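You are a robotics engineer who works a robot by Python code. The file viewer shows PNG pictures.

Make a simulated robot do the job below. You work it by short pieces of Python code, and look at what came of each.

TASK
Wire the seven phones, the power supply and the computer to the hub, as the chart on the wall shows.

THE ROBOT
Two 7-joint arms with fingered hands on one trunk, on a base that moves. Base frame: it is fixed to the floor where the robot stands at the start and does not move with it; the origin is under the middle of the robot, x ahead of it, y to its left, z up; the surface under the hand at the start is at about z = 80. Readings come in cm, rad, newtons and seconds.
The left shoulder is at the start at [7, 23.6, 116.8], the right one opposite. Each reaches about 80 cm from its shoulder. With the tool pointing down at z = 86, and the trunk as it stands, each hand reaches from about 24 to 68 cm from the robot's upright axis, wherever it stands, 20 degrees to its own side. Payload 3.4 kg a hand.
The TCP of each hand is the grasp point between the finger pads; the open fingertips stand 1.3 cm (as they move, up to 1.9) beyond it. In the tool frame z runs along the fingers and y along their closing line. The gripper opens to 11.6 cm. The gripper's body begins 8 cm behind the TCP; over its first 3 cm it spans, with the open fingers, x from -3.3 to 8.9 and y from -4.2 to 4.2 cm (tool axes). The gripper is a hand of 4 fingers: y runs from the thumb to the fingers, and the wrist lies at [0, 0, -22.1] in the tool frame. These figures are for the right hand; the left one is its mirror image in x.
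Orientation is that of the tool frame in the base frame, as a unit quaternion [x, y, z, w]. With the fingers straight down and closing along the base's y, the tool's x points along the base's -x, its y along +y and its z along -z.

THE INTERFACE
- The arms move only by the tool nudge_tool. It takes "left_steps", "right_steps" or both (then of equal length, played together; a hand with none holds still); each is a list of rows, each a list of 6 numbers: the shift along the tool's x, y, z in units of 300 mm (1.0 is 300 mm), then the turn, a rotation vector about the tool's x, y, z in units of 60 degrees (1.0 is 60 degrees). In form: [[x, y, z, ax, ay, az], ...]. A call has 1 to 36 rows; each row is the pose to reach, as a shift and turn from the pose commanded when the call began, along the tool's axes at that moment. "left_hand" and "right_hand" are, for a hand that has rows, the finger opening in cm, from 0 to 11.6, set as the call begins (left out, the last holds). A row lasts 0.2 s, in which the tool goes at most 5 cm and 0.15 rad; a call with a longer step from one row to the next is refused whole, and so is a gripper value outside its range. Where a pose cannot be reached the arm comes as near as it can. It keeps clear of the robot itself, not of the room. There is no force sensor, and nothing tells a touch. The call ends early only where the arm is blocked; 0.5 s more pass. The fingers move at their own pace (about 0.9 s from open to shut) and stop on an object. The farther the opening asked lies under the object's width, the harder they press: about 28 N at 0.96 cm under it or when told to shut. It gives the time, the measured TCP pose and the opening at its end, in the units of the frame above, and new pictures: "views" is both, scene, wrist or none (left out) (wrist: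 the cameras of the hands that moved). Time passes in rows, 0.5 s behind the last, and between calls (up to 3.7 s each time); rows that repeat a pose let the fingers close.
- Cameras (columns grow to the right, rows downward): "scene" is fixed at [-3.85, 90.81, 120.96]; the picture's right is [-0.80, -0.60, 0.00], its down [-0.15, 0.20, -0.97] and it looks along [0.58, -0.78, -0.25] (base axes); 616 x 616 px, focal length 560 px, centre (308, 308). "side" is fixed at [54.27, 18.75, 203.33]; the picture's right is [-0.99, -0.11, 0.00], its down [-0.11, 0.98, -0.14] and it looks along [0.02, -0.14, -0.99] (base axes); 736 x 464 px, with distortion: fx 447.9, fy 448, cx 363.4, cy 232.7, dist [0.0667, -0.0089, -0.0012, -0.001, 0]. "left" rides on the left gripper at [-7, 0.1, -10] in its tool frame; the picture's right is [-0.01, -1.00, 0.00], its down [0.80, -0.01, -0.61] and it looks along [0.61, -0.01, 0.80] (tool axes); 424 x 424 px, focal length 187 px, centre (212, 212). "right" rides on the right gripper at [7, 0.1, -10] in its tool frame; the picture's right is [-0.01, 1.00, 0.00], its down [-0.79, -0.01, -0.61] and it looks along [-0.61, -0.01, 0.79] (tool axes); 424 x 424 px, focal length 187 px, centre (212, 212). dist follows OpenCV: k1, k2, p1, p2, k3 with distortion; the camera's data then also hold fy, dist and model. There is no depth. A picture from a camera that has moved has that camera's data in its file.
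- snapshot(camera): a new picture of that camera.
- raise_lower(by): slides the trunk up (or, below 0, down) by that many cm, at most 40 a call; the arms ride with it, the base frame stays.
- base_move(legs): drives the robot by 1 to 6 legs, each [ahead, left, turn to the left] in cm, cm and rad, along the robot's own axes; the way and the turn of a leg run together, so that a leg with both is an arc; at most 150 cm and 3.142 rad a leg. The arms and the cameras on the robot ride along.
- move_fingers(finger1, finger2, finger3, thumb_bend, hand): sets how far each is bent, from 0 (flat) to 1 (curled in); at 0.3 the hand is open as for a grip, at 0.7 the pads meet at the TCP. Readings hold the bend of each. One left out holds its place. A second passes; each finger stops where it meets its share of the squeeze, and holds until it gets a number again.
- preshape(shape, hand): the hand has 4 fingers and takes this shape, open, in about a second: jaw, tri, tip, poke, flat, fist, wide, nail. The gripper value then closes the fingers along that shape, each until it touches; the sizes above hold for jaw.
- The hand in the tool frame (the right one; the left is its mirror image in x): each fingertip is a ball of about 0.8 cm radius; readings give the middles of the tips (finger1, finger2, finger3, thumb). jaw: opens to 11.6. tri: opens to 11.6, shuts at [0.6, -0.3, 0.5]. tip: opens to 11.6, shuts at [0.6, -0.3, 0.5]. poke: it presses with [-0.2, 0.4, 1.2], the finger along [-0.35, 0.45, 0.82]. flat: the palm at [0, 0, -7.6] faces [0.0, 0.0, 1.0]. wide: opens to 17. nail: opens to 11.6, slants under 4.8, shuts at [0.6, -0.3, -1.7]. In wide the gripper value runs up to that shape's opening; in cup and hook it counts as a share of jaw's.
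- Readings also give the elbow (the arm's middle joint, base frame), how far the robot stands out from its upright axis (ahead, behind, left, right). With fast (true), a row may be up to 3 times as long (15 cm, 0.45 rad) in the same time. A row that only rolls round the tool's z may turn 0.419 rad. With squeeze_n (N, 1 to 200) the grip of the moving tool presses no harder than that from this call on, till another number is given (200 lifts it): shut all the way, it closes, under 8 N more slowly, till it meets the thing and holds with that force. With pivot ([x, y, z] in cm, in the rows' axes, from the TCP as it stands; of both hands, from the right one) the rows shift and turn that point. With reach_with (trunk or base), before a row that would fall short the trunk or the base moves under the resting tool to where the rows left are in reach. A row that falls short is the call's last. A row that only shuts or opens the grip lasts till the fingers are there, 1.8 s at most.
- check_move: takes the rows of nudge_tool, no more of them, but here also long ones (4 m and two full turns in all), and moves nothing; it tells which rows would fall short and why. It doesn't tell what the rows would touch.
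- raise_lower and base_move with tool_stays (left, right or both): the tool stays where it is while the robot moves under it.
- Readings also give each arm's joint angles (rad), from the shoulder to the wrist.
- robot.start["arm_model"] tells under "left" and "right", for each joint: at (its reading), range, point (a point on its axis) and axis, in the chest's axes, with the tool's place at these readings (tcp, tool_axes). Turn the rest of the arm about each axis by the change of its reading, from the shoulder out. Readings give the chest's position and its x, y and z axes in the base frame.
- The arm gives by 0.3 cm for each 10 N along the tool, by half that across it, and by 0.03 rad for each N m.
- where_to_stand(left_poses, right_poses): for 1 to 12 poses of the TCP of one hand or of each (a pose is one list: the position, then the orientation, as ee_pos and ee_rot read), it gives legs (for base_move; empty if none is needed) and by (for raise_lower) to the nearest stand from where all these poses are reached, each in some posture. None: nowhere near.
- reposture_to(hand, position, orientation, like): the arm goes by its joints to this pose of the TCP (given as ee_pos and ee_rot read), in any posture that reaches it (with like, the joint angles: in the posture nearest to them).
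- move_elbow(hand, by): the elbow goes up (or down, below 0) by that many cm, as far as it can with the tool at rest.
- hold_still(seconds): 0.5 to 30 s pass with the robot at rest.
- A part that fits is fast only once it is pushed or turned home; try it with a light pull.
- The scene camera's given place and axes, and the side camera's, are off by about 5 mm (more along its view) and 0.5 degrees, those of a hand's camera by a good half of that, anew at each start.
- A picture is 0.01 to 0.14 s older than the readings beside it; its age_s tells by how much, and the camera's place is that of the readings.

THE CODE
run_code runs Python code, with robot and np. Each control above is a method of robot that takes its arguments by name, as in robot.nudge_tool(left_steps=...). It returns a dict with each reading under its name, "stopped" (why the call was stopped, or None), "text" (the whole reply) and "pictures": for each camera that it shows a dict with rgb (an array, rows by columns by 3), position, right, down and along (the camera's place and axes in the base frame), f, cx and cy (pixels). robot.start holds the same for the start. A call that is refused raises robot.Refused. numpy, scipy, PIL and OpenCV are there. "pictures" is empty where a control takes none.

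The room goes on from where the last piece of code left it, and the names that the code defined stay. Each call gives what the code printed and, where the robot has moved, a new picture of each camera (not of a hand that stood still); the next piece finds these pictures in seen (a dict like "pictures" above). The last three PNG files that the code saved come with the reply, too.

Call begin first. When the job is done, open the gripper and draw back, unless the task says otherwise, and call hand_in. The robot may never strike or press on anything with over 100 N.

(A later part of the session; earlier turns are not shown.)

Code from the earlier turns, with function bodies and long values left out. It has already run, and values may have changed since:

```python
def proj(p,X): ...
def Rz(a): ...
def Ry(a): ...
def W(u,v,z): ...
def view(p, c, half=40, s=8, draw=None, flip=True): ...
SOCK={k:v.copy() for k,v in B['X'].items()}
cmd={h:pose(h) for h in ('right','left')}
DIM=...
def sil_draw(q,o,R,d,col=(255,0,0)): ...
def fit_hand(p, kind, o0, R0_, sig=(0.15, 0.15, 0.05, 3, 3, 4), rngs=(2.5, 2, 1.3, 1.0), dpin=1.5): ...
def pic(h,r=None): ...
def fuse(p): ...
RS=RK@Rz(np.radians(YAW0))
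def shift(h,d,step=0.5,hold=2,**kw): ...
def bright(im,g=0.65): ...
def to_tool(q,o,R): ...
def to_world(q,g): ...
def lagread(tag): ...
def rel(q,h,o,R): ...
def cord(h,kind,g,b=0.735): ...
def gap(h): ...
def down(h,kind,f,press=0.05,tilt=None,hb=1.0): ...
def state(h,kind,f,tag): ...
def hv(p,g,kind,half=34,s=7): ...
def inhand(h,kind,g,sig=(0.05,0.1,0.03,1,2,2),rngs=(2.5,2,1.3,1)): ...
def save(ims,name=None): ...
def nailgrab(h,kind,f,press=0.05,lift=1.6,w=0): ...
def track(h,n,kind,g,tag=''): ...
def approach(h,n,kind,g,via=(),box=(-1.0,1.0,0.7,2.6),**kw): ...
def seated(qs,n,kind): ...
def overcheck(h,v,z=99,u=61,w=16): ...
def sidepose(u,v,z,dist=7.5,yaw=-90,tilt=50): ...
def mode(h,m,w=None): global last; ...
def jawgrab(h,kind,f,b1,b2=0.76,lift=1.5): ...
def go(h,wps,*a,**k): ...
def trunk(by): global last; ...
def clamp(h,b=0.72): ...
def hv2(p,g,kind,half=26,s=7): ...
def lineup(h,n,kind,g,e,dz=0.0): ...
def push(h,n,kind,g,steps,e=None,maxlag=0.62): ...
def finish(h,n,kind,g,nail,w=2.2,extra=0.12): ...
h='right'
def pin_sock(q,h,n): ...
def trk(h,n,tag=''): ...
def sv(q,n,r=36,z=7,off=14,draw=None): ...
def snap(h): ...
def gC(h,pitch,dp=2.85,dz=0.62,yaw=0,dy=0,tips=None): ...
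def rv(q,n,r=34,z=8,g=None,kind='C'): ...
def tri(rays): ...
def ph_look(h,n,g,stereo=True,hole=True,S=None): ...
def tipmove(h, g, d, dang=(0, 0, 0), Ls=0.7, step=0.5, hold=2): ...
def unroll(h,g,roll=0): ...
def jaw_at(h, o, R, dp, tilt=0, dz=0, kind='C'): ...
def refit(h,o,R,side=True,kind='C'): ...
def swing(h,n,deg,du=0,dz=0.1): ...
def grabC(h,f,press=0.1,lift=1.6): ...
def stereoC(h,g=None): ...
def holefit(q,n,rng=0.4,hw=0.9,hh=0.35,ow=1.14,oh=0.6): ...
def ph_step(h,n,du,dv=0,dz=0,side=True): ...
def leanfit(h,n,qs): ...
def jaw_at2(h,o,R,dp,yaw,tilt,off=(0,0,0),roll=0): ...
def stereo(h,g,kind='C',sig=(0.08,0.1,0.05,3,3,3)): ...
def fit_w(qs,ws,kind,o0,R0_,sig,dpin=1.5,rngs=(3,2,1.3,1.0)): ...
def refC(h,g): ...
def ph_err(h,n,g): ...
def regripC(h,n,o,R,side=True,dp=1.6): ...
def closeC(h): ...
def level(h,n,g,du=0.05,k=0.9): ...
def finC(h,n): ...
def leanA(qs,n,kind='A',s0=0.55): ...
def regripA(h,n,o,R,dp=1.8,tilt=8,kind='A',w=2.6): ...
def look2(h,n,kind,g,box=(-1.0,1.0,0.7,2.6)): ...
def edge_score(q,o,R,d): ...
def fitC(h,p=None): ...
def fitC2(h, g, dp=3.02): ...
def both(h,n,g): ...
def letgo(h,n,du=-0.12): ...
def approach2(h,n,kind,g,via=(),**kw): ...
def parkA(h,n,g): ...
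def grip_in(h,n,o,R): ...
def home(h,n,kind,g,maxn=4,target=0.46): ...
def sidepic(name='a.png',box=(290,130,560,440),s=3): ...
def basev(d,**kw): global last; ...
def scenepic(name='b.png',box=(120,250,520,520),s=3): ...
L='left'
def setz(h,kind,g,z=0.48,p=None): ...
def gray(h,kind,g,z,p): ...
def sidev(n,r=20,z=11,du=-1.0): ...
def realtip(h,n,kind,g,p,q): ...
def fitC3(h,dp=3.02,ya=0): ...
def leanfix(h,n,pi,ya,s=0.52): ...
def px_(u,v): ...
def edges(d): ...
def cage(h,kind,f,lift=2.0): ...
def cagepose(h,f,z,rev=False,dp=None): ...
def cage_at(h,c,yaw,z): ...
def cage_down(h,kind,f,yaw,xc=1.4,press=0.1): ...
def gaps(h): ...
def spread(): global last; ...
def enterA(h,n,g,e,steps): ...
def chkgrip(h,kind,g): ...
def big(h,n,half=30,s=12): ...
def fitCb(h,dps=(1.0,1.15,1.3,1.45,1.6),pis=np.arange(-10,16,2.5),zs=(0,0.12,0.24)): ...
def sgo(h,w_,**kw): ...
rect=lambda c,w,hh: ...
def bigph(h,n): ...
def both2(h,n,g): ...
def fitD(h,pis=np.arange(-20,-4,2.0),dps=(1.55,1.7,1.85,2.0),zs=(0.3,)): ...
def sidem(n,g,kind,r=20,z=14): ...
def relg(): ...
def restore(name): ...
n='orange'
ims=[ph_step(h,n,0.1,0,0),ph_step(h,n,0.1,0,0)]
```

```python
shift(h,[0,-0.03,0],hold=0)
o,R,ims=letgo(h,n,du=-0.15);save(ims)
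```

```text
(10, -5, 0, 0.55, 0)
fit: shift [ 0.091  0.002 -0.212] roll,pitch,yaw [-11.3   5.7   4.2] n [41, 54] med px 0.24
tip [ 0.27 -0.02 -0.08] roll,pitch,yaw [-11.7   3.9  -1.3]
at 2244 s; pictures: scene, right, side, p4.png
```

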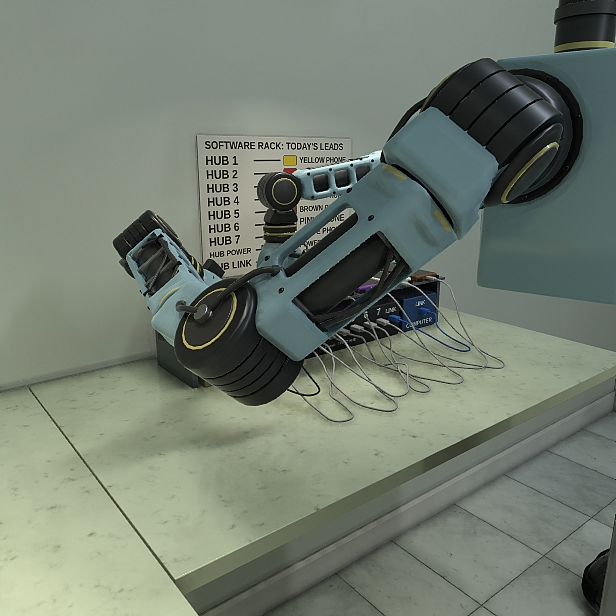

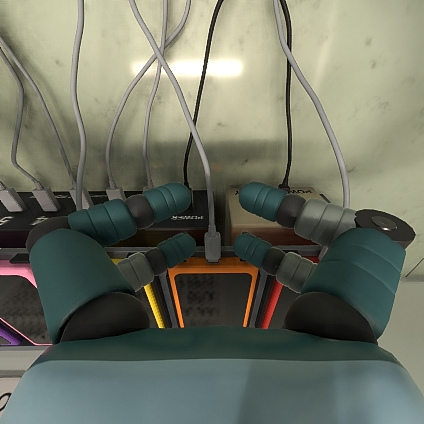

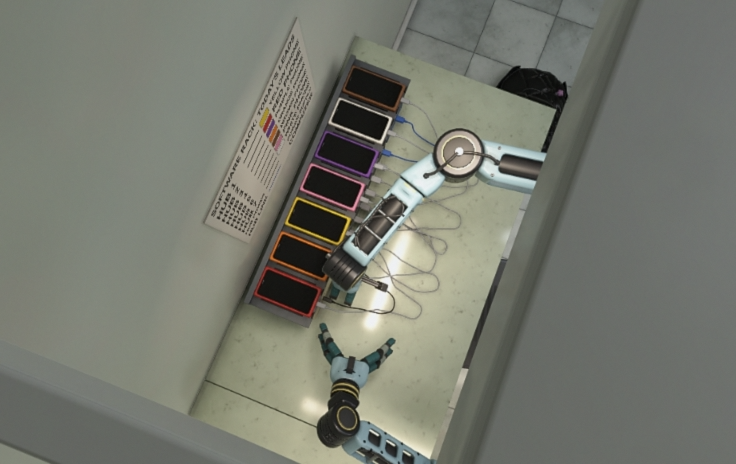

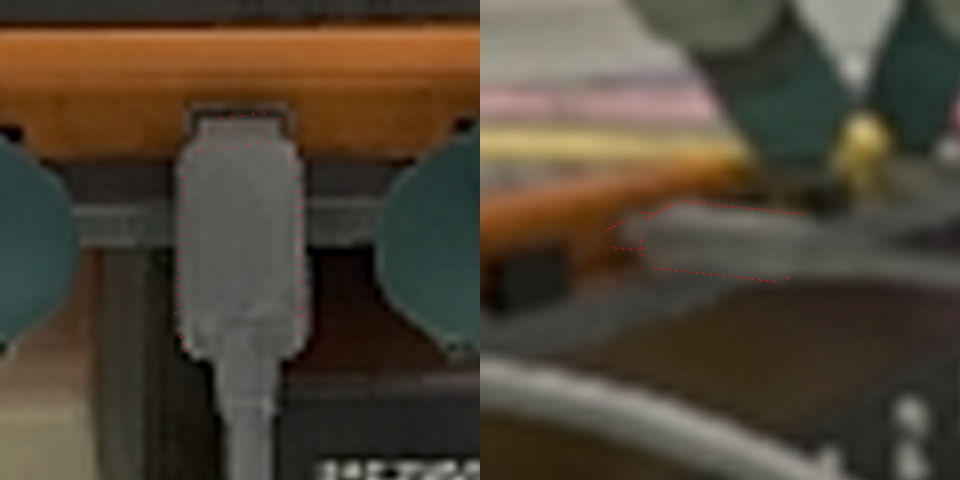

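```python
o,R,ims=leanfix(h,n,9,2,s=0.48);save(ims)
```

```text
fit: shift [-0.117  0.001 -0.065] roll,pitch,yaw [-0.   2.4 -0.3] n [33, 52] med px 0.17
tip [0.11 0.   0.03] roll,pitch,yaw [0.  6.6 1.7]
at 2244 s; pictures: p5.png
```

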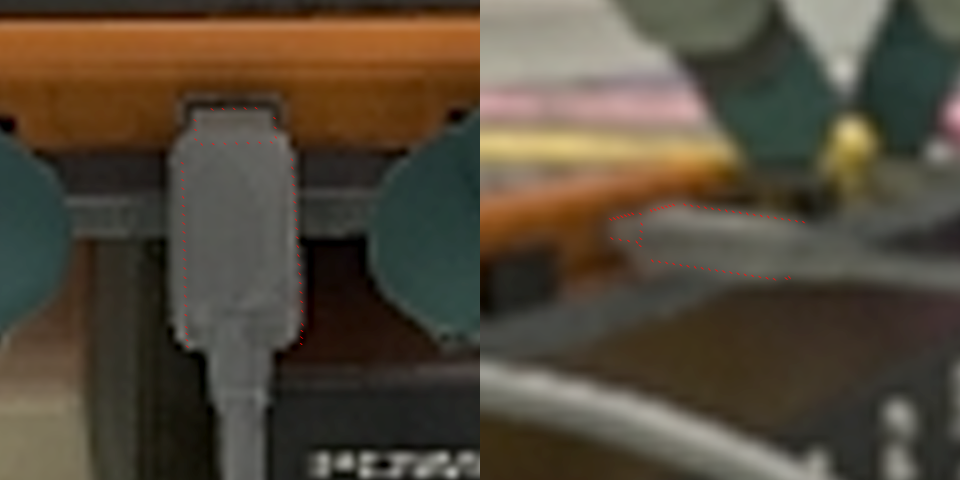

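```python
R=RS@Rz(np.radians(1.5))@Ry(np.radians(-8));o=W(*SOCK[n])+RS@np.array([0.2,0.04,0.02])-R[:,0]*0.7;o_,R_=o.copy(),R.copy()
g,e,ims=regripC(h,n,o,R)
p=pic(h);q=fuse(p);g1=to_tool(q,o_,R_);t=p['tips'];print('by nominal pose',(g1[1].T@((t[1]+t[2])/2-g1[0])).round(2))
q2=fuse(snap(L));save(ims+[bright(view(q2,proj(q2,o-R[:,0])[0],24,10,sil_draw(q2,o,R,DIM['C'])),.7)])
```

```text
in hand: shift [-0.046 -0.001  0.005] roll,pitch,yaw [0.1 0.1 0.1] n 34 med px 0.39
 pinch in plug [-1.5  -0.02  0.87]
in hand: shift [-0.021 -0.092  0.003] roll,pitch,yaw [ 0.1  0.1 -1.2] n 31 med px 0.28
 pinch in plug [-1.58  0.   -0.04]
by nominal pose [-1.64 -0.05 -0.03]
at 2252 s; pictures: scene, right, side, p6.png
```

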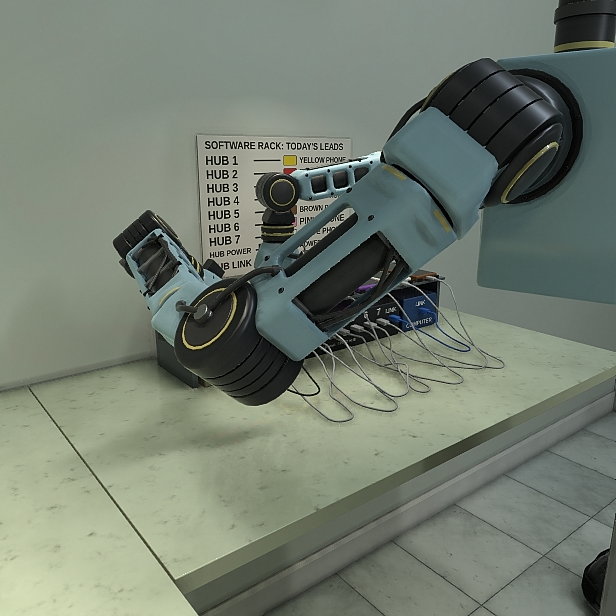

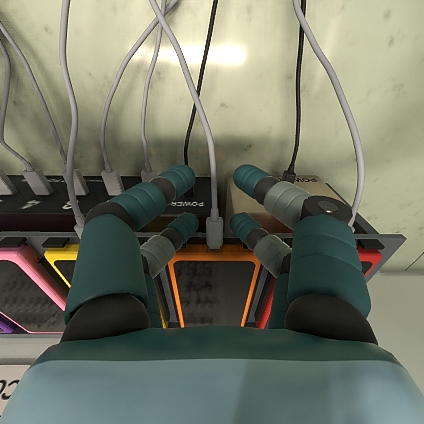

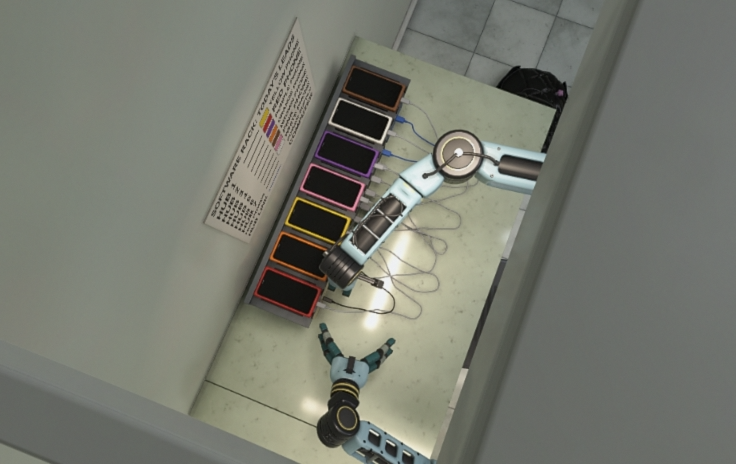

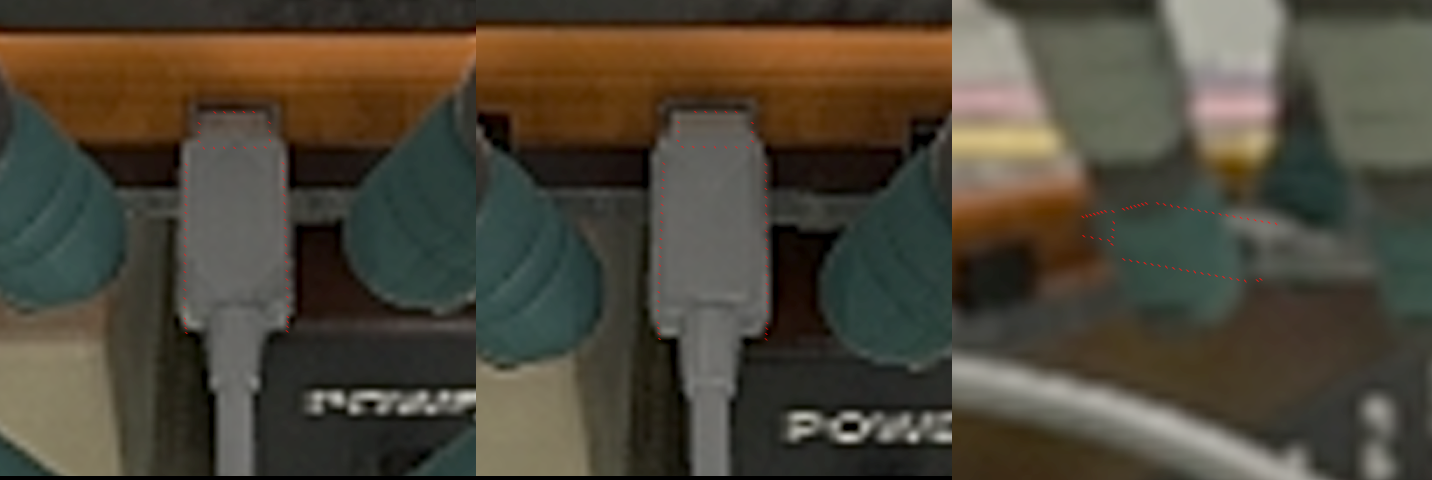

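```python
closeC(h)
p=pic(h);ims=[hv(p,g,'C')]
level(h,n,g)
ims+=[ph_step(h,n,0.12),ph_step(h,n,0.15),ph_step(h,n,0.15)];save(ims)
```

```text
gaps 0.61 -0.47
 levelling [8.  0.5]
pinch [-2.1   0.04 -0.04] cmd [-2.    0.01 -0.07] lag [ 0.1  -0.03 -0.02] gap 0.61
pinch [-2.08 -0.01 -0.07] cmd [-1.85  0.01 -0.07] lag [0.23 0.01 0.  ] gap 0.61
pinch [-1.89  0.07 -0.11] cmd [-1.7   0.01 -0.07] lag [ 0.19 -0.07  0.04] gap 0.61
at 2258 s; pictures: scene, right, side, p0.png
```

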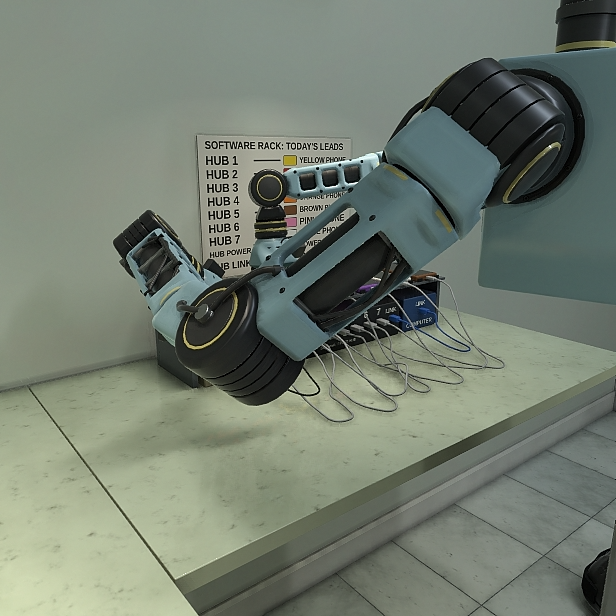

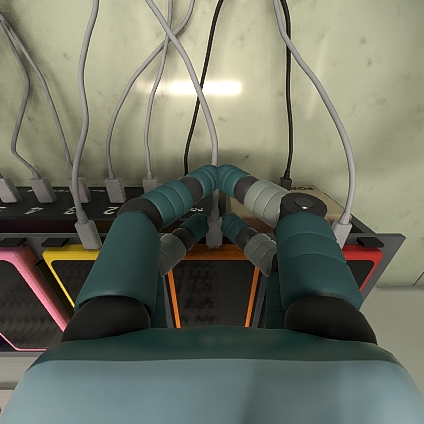

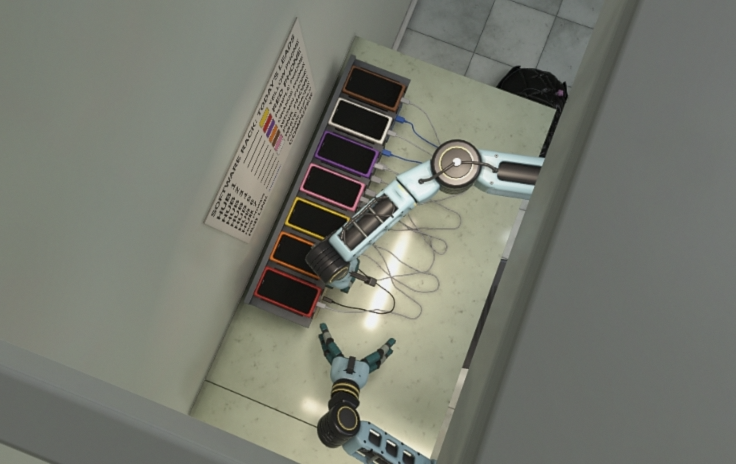

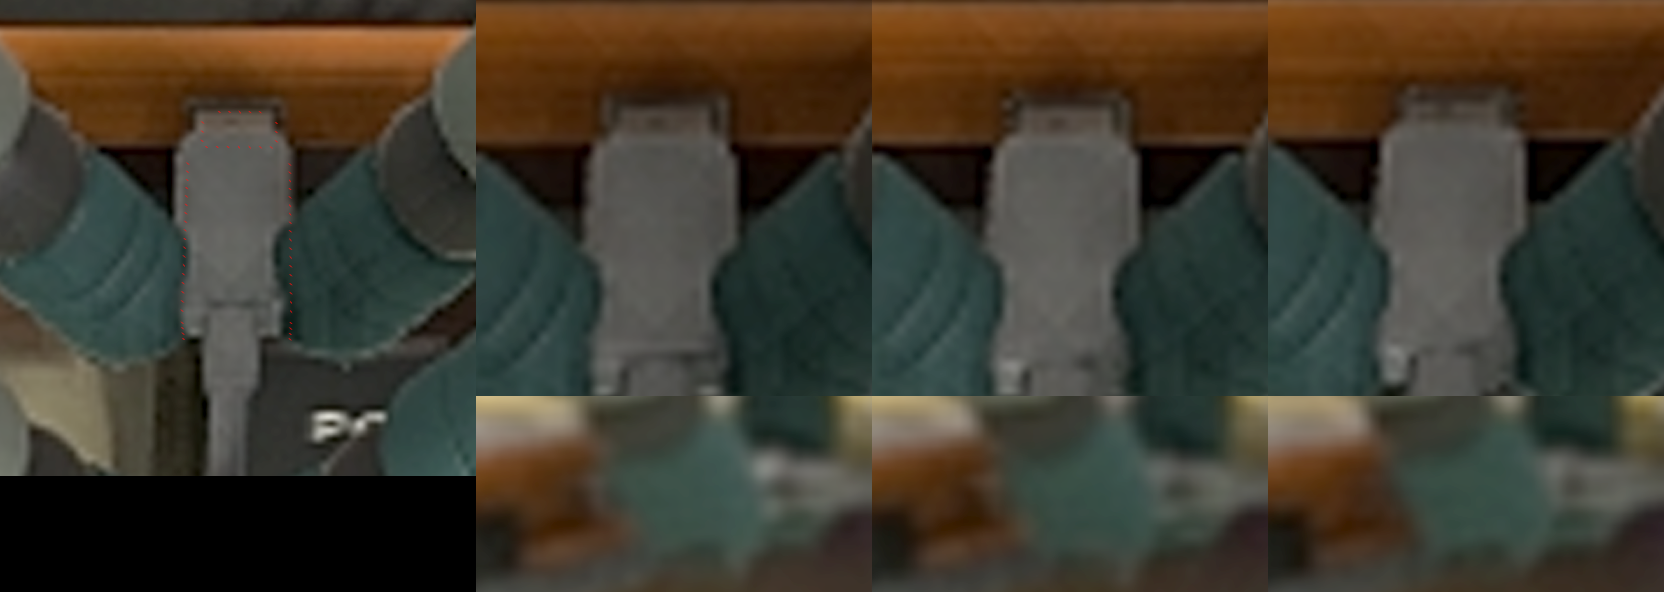

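```python
ims=[ph_step(h,n,0.15,0,0,False) for k in range(3)];save(ims)
```

```text
pinch [-1.85  0.07 -0.08] cmd [-1.55  0.01 -0.07] lag [ 0.3  -0.07  0.01] gap 0.61
pinch [-1.62  0.02 -0.13] cmd [-1.4   0.01 -0.07] lag [ 0.22 -0.02  0.05] gap 0.61
pinch [-1.61 -0.05 -0.14] cmd [-1.25  0.01 -0.07] lag [0.36 0.05 0.07] gap 0.61
at 2260 s; pictures: scene, right, side, p1.png
```

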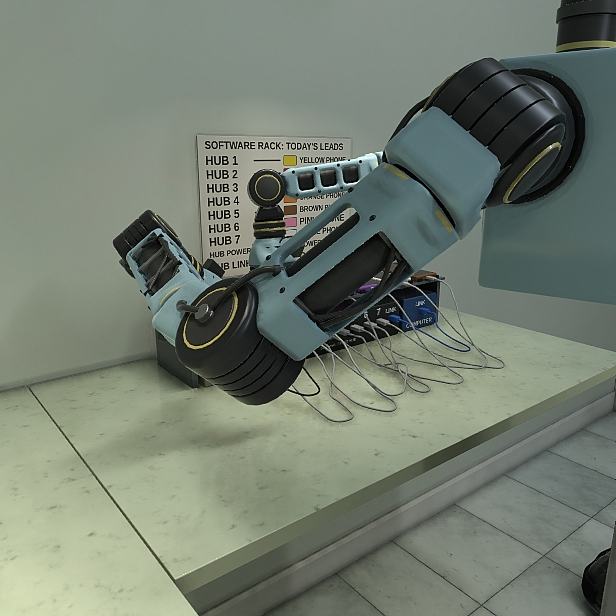

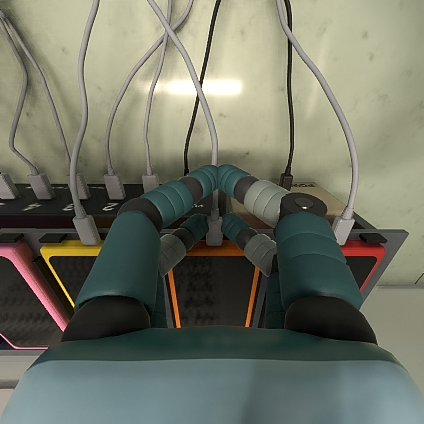

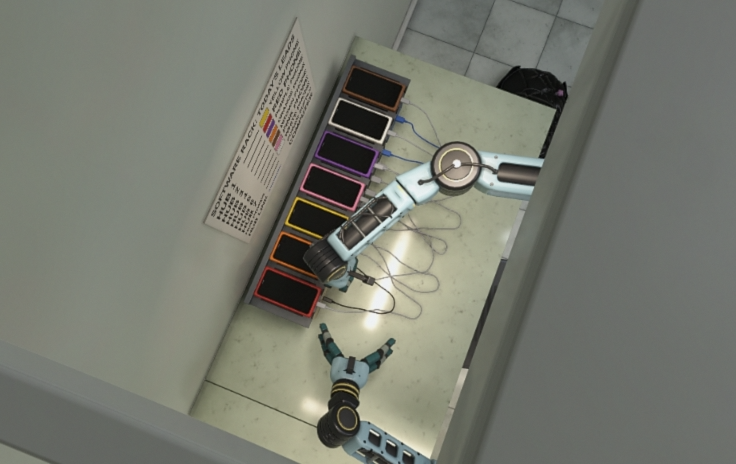

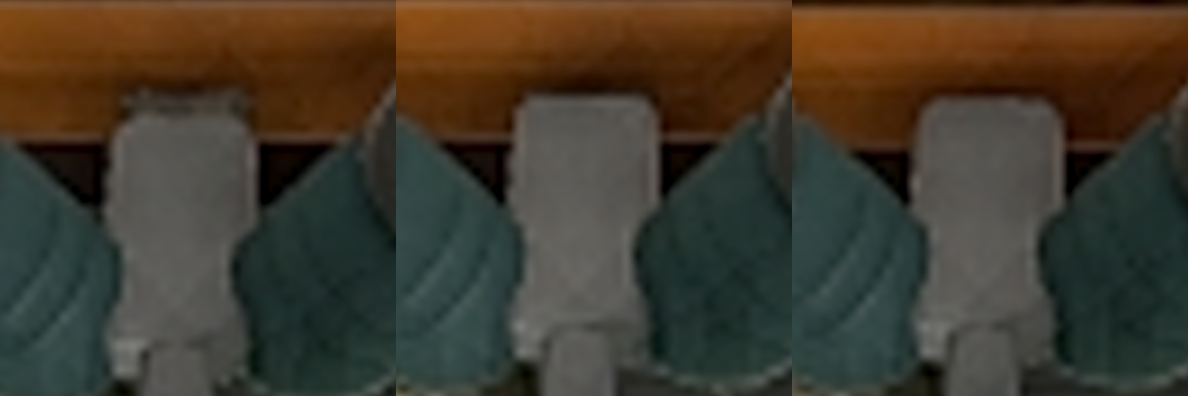

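```python
ims=[ph_step(h,n,0.15,0,0,False)]
ims+=finC(h,n);save(ims)
```

```text
pinch [-1.57 -0.03 -0.14] cmd [-1.1   0.01 -0.07] lag [0.47 0.03 0.06] gap 0.61
pinch [-1.79 -0.02 -0.06] cmd [-1.77  0.01 -0.07] lag [ 0.02  0.03 -0.01] gap 0.61
pinch [-1.61 -0.   -0.03] cmd [-1.57  0.01 -0.07] lag [ 0.04  0.01 -0.04] gap 2.78
pinch [-2.14  0.01  2.85] cmd [-2.07  0.01  2.73] lag [ 0.07 -0.   -0.12] gap 2.78
at 2268 s; pictures: scene, right, side, p2.png
```

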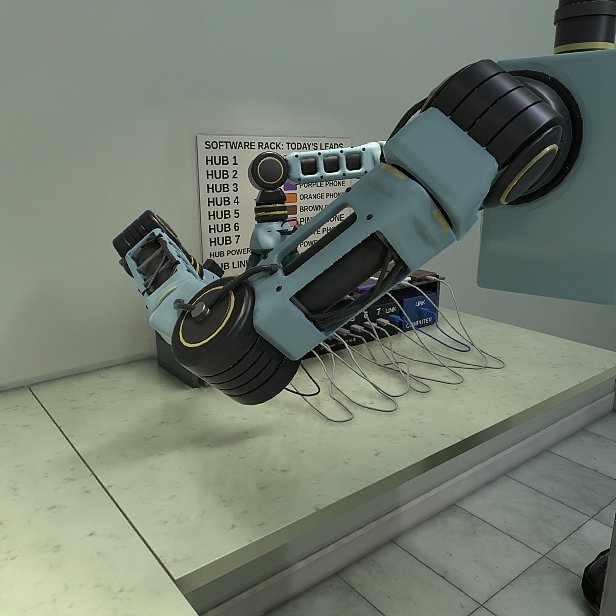

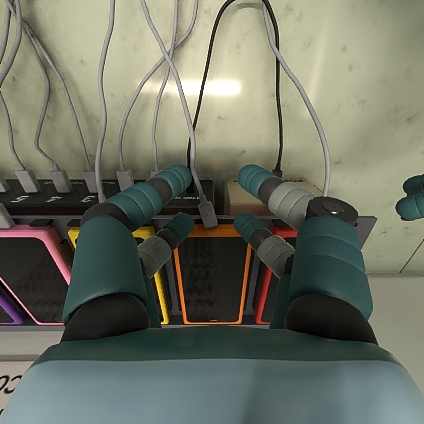

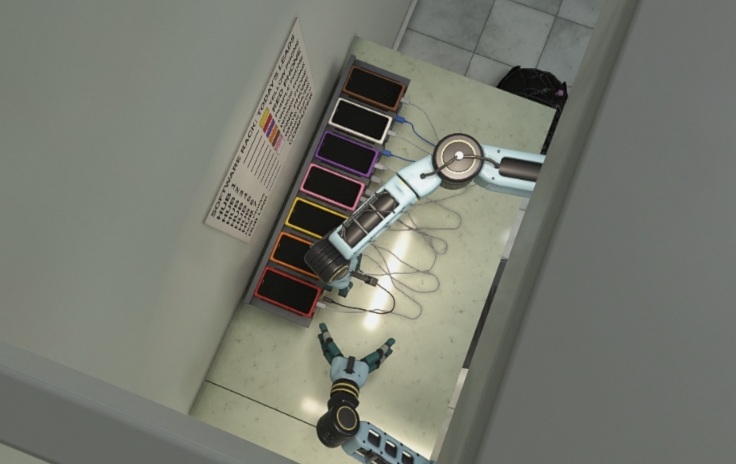

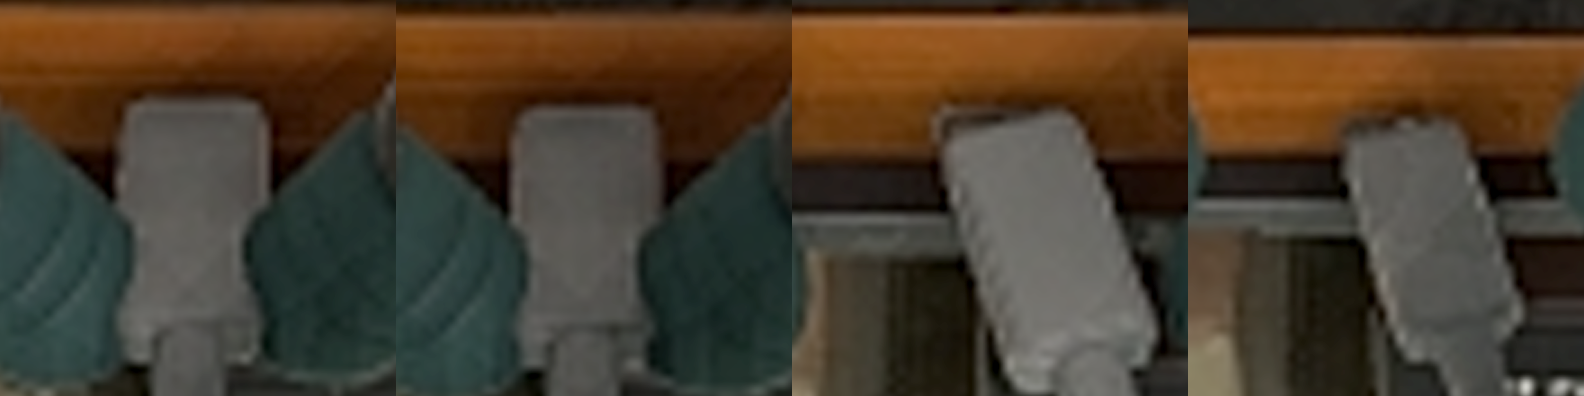

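```python
o,R,ims=leanfix(h,n,5,20,s=0.25);save(ims+[bigph(h,n)])
```

```text
fit: shift [ 0.011 -0.022 -0.024] roll,pitch,yaw [ 0.   3.4 -1.6] n [51, 53] med px 0.22
tip [0.44 0.13 0.09] roll,pitch,yaw [ 0.1  1.6 18.4]
at 2268 s; pictures: p3.png
```

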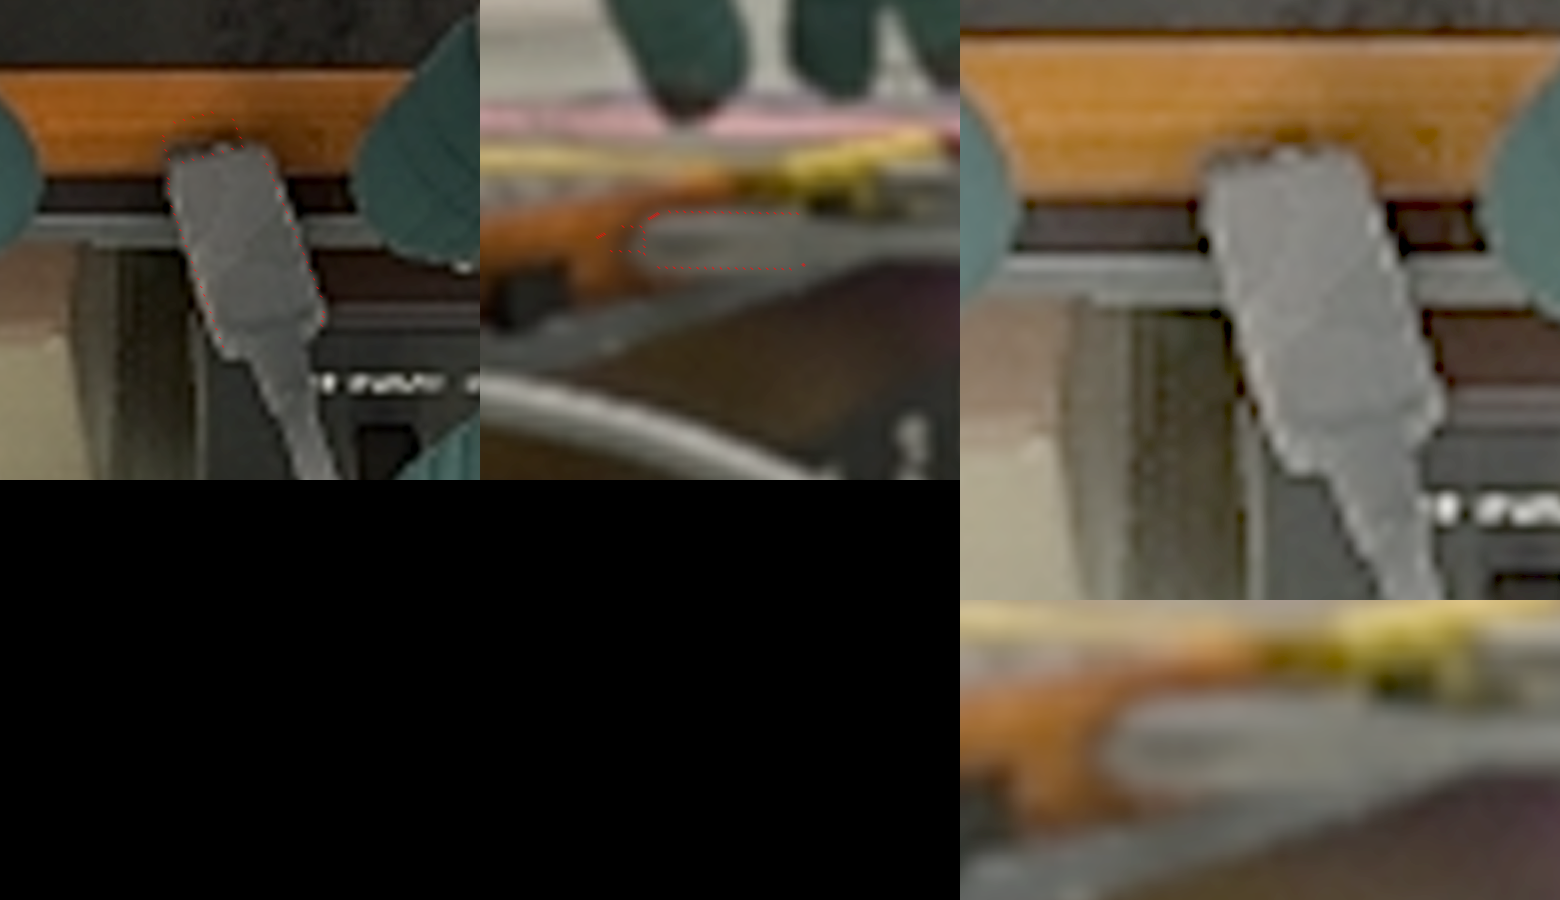

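```python
go(h,[jaw_at2(h,o,R,1.6,16,0,(-0.3,0,2.5)),jaw_at2(h,o,R,1.6,16,0,(-0.1,0,0.9))],step=0.8,astep=0.07,quiet=True)
ims=[]
for k in range(2):
    p=pic(h);q=fuse(p);g=fit_hand(p,'C',*to_tool(q,o,R),sig=(0.06,0.12,0.02,0.5,0.5,2),dpin=-0.5);t=p['tips'];e=g[1].T@((t[1]+t[2])/2-g[0]);print(' pinch in plug',e.round(2));ims.append(hv(p,g,'C'))
    o,R=to_world(q,g)
    if k==0: shift(h,RS.T@(R@(np.array([-1.6,0,-0.07])-e)),step=0.4)
q2=fuse(snap(L));save(ims+[bright(view(q2,proj(q2,o-R[:,0])[0],24,10,sil_draw(q2,o,R,DIM['C'])),.7)])
```

```text
in hand: shift [ 0.058 -0.126  0.015] roll,pitch,yaw [ 0.1  0.2 -0.5] n 39 med px 0.31
 pinch in plug [-1.67 -0.06  0.88]
in hand: shift [-0.047  0.034  0.015] roll,pitch,yaw [ 0.   0.3 -2.1] n 49 med px 0.43
 pinch in plug [-1.57  0.06 -0.13]
at 2272 s; pictures: scene, right, side, p4.png
```

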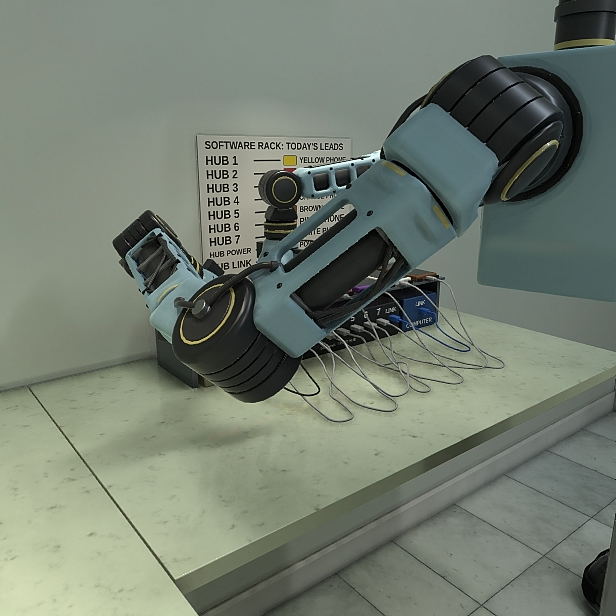

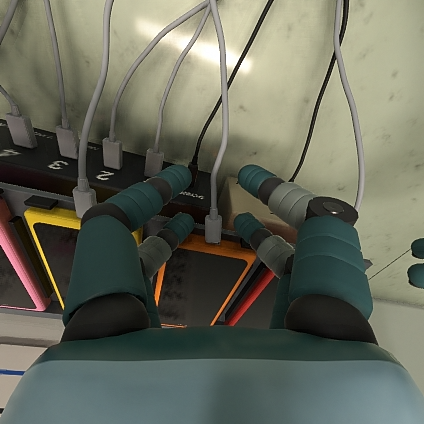

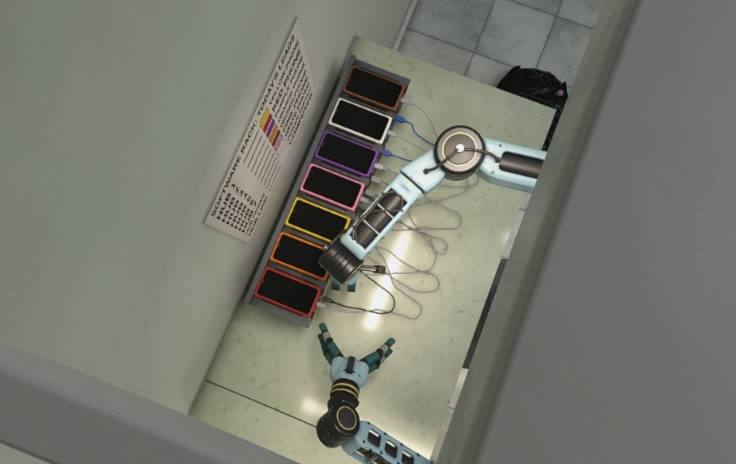

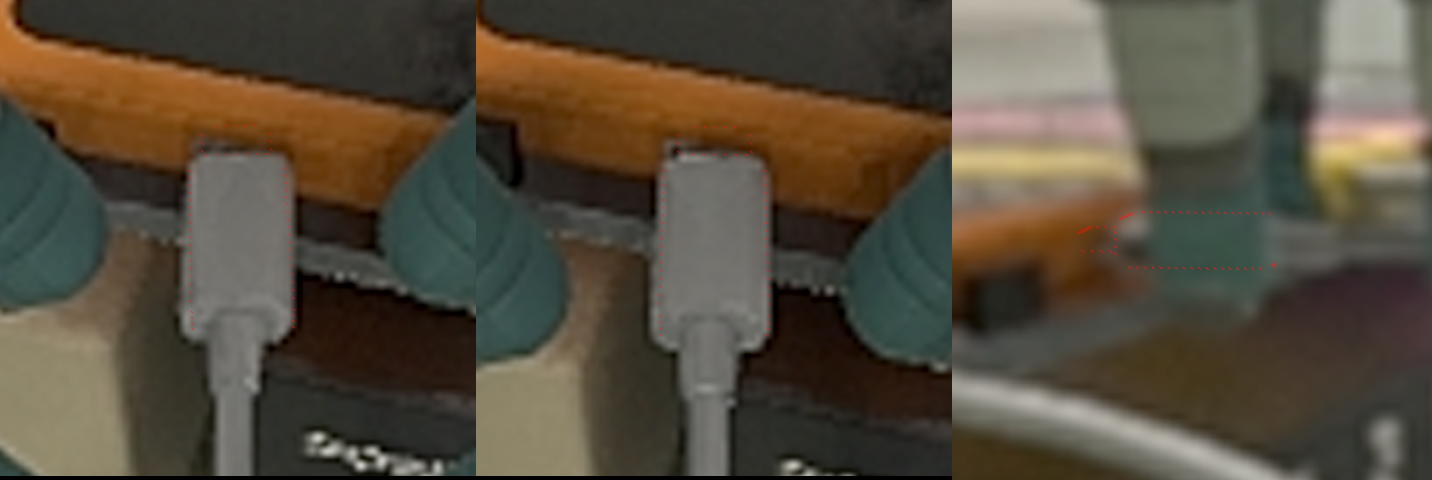

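```python
shift(h,RS.T@(R@np.array([0,-0.05,0.03])),hold=0)
shift(h,[0,0,0],w=0,squeeze_n=6,hold=7);print(gaps(h))
p=pic(h);q=fuse(p);g=fit_hand(p,'C',*to_tool(q,o,R),sig=(0.06,0.12,0.02,0.5,0.5,2),dpin=0.3);ims=[hv(p,g,'C')]
# turn about the mouth
t,Rt=cmd[h];o2,R2=to_world({'tcp':cmd[h]},g);Rr=RS.T@R2;yaw=np.arctan2(Rr[1,0],Rr[0,0]);c=o2+R2[:,0]*0.4;print(np.degrees(yaw),(RS.T@(c-W(*SOCK[n]))).round(2))
Q=RS@Rz(-yaw)@RS.T
go(h,(c+Q@(t-c),Q@Rt),step=0.3,astep=0.035,hold=2,blend=0,quiet=True)
ims.append(ph_step(h,n,0,0,0));save(ims)
```

```text
(np.float64(0.82), np.float64(0.03))
in hand: shift [-0.011  0.07   0.004] roll,pitch,yaw [0.  0.1 0.7] n 23 med px 0.24
16.77597925641823 [0.12 0.   0.14]
pinch [-1.81  0.01 -0.  ] cmd [-1.82 -0.04  0.06] lag [-0.01 -0.05  0.07] gap 0.82
at 2277 s; pictures: scene, right, side, p5.png
```

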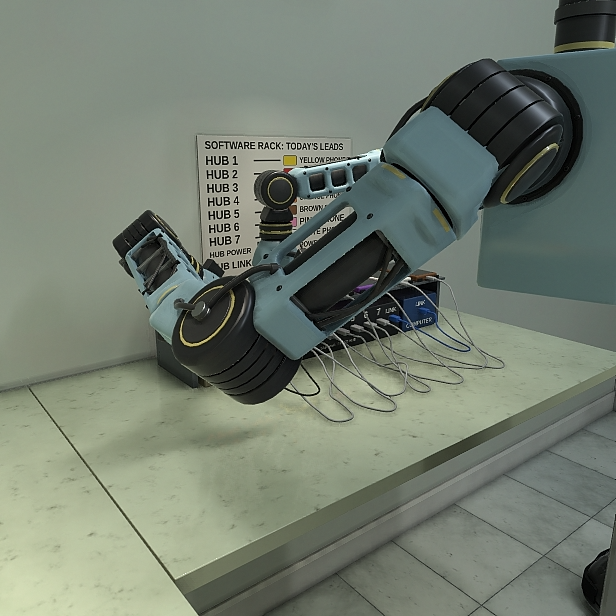

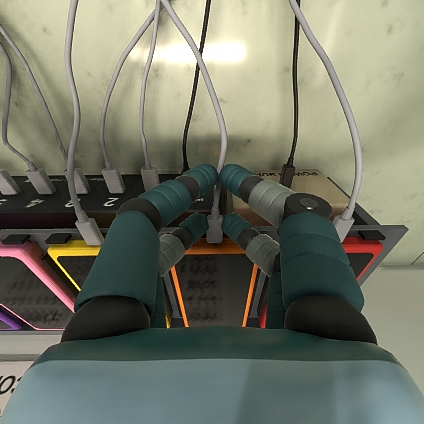

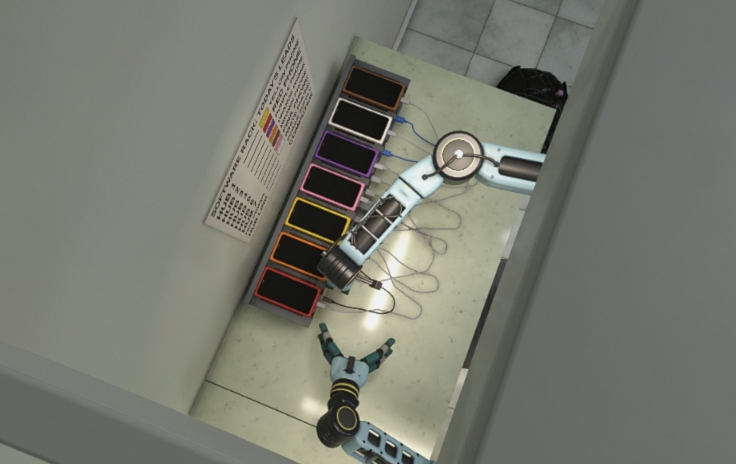

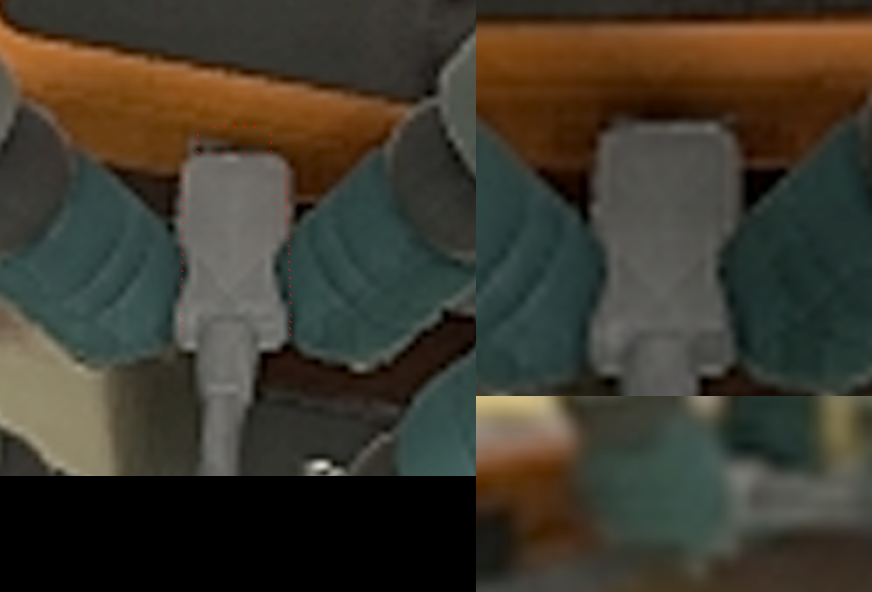

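```python
shift(h,[0,0.03,-0.05],w=0,squeeze_n=200,hold=4);print(gaps(h))
ims=[ph_step(h,n,0.15,0,0,False) for k in range(5)];save(ims)
```

```text
(np.float64(0.32), np.float64(-0.67))
pinch [-1.81  0.   -0.01] cmd [-1.67 -0.01  0.01] lag [ 0.14 -0.01  0.02] gap 0.32
pinch [-1.78  0.03 -0.01] cmd [-1.52 -0.01  0.01] lag [ 0.26 -0.04  0.02] gap 0.32
pinch [-1.77  0.06  0.11] cmd [-1.37 -0.01  0.01] lag [ 0.4  -0.07 -0.11] gap 0.32
pinch [-1.6   0.07  0.05] cmd [-1.22 -0.01  0.01] lag [ 0.37 -0.09 -0.05] gap 0.32
pinch [-1.57  0.06  0.03] cmd [-1.07 -0.01  0.01] lag [ 0.5  -0.07 -0.03] gap 0.32
at 2281 s; pictures: scene, side, p6.png
```

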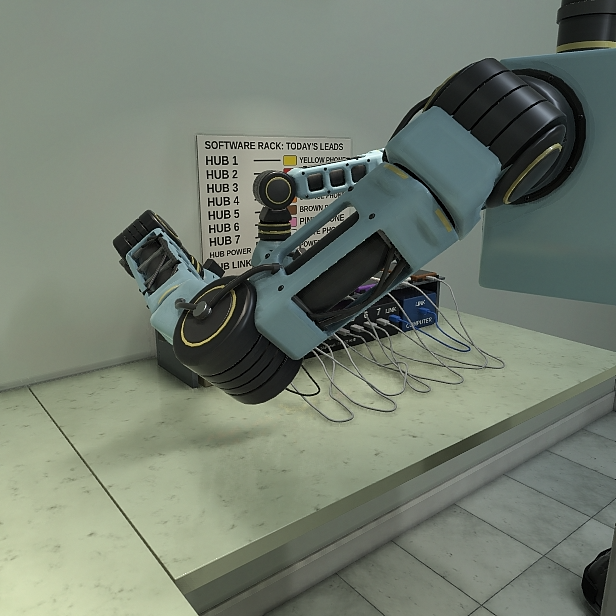

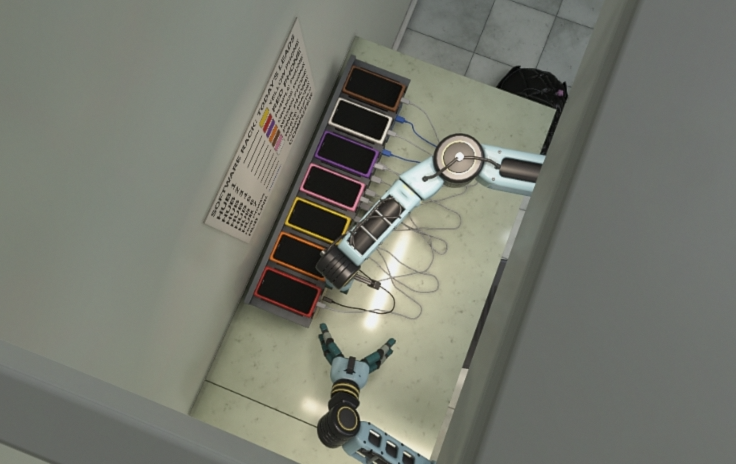

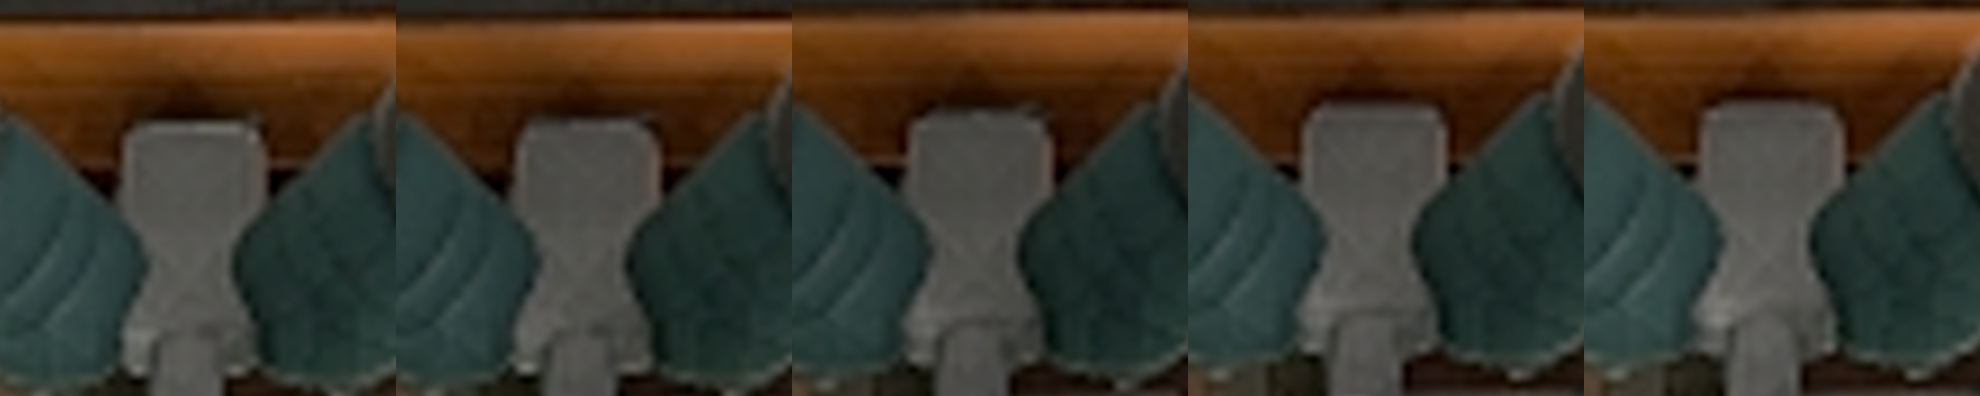

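```python
ims=[ph_step(h,n,0.12,0,0,False) for k in range(2)]
ims+=[ph_step(h,n,-0.7,0,0,False),ph_step(h,n,-0.15,0,0,False),ph_step(h,n,-0.12,0,0,False)];save(ims)
```

```text
pinch [-1.51  0.1   0.  ] cmd [-0.95 -0.01  0.01] lag [ 0.56 -0.11  0.  ] gap 0.32
pinch [-1.47  0.12 -0.02] cmd [-0.83 -0.01  0.01] lag [ 0.64 -0.12  0.01] gap 0.32
pinch [-1.58  0.13 -0.05] cmd [-1.53 -0.01  0.01] lag [ 0.05 -0.14  0.06] gap 0.32
pinch [-1.62  0.12  0.02] cmd [-1.68 -0.01  0.01] lag [-0.06 -0.13 -0.01] gap 0.32
pinch [-1.79  0.06 -0.02] cmd [-1.8  -0.01  0.01] lag [-0.01 -0.07  0.03] gap 0.32
at 2285 s; pictures: scene, side, p0.png
```

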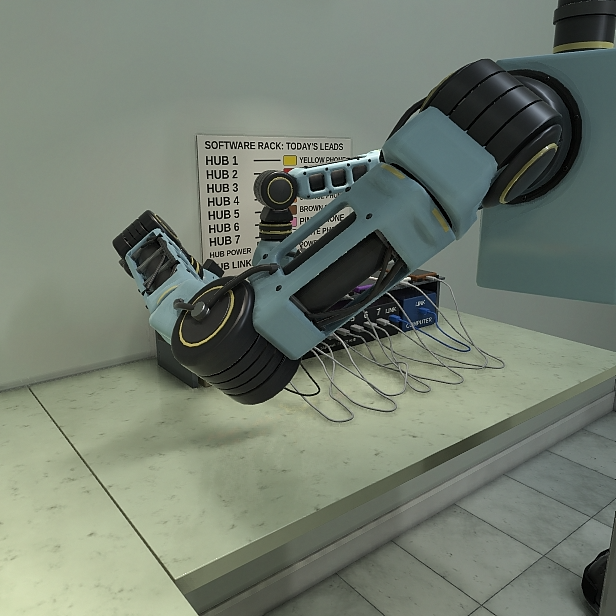

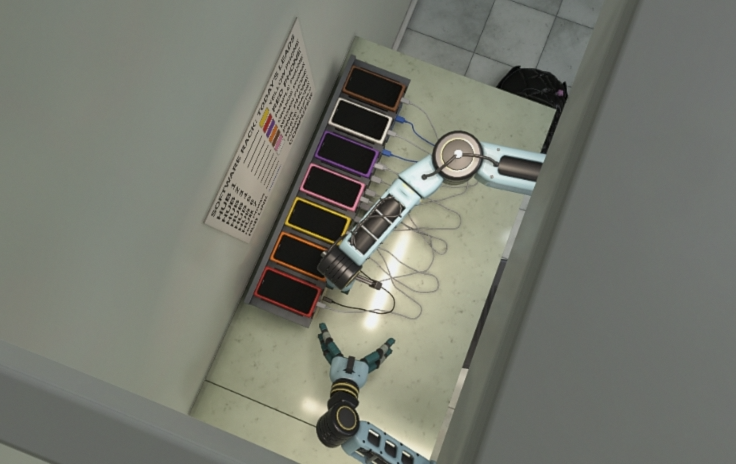

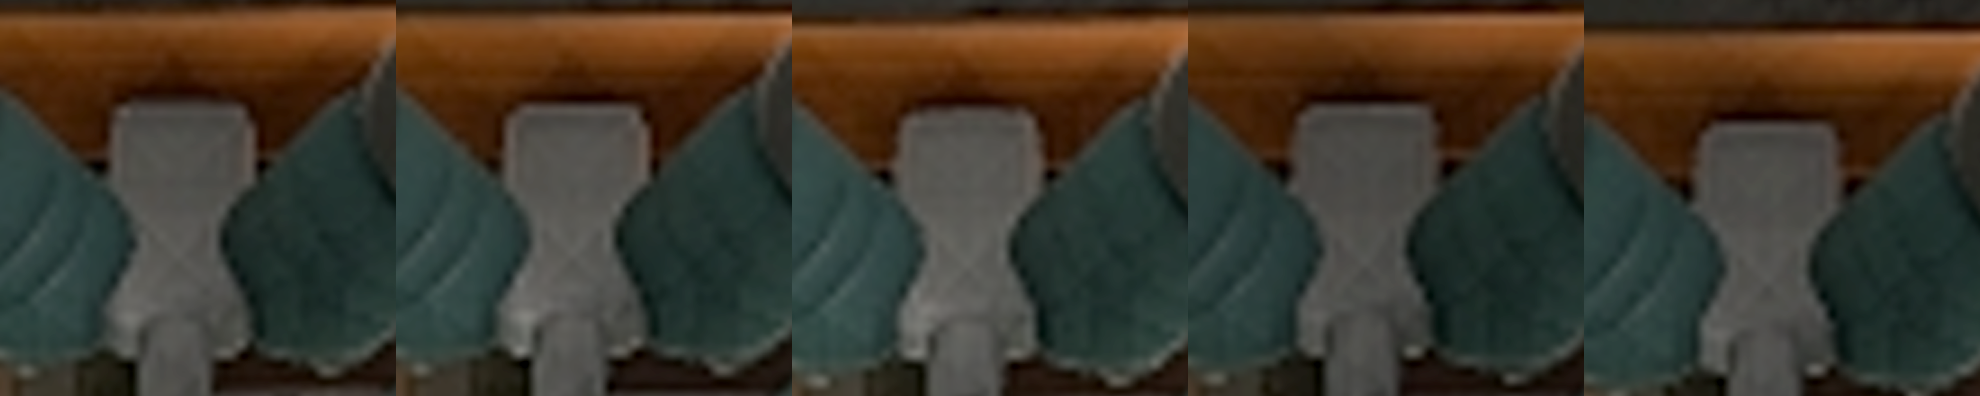

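```python
ims=[ph_step(h,n,0.3,0.08,0,False),ph_step(h,n,0.3,0,0,False),ph_step(h,n,-0.33,0,0,False)]
shift(h,[0,0,0],w=0,squeeze_n=6,hold=4);print(gaps(h))
shift(h,[0,0,0],w=1.3,hold=5);ims.append(ph_step(h,n,0,0,0,False))
shift(h,[0,0,0],w=2.4,hold=5);ims.append(ph_step(h,n,0,0,0,False))
save(ims)
```

```text
pinch [-1.69  0.12 -0.  ] cmd [-1.5   0.07  0.01] lag [ 0.19 -0.05  0.01] gap 0.32
pinch [-1.55  0.11  0.01] cmd [-1.2   0.07  0.01] lag [ 0.35 -0.04 -0.  ] gap 0.32
pinch [-1.57  0.09  0.  ] cmd [-1.53  0.07  0.01] lag [ 0.04 -0.02  0.  ] gap 0.32
(np.float64(0.66), np.float64(-0.41))
pinch [-1.47  0.15  0.1 ] cmd [-1.53  0.07  0.01] lag [-0.06 -0.08 -0.08] gap 1.37
pinch [-1.47  0.15  0.1 ] cmd [-1.53  0.07  0.01] lag [-0.06 -0.08 -0.08] gap 2.36
at 2293 s; pictures: scene, right, side, p1.png
```

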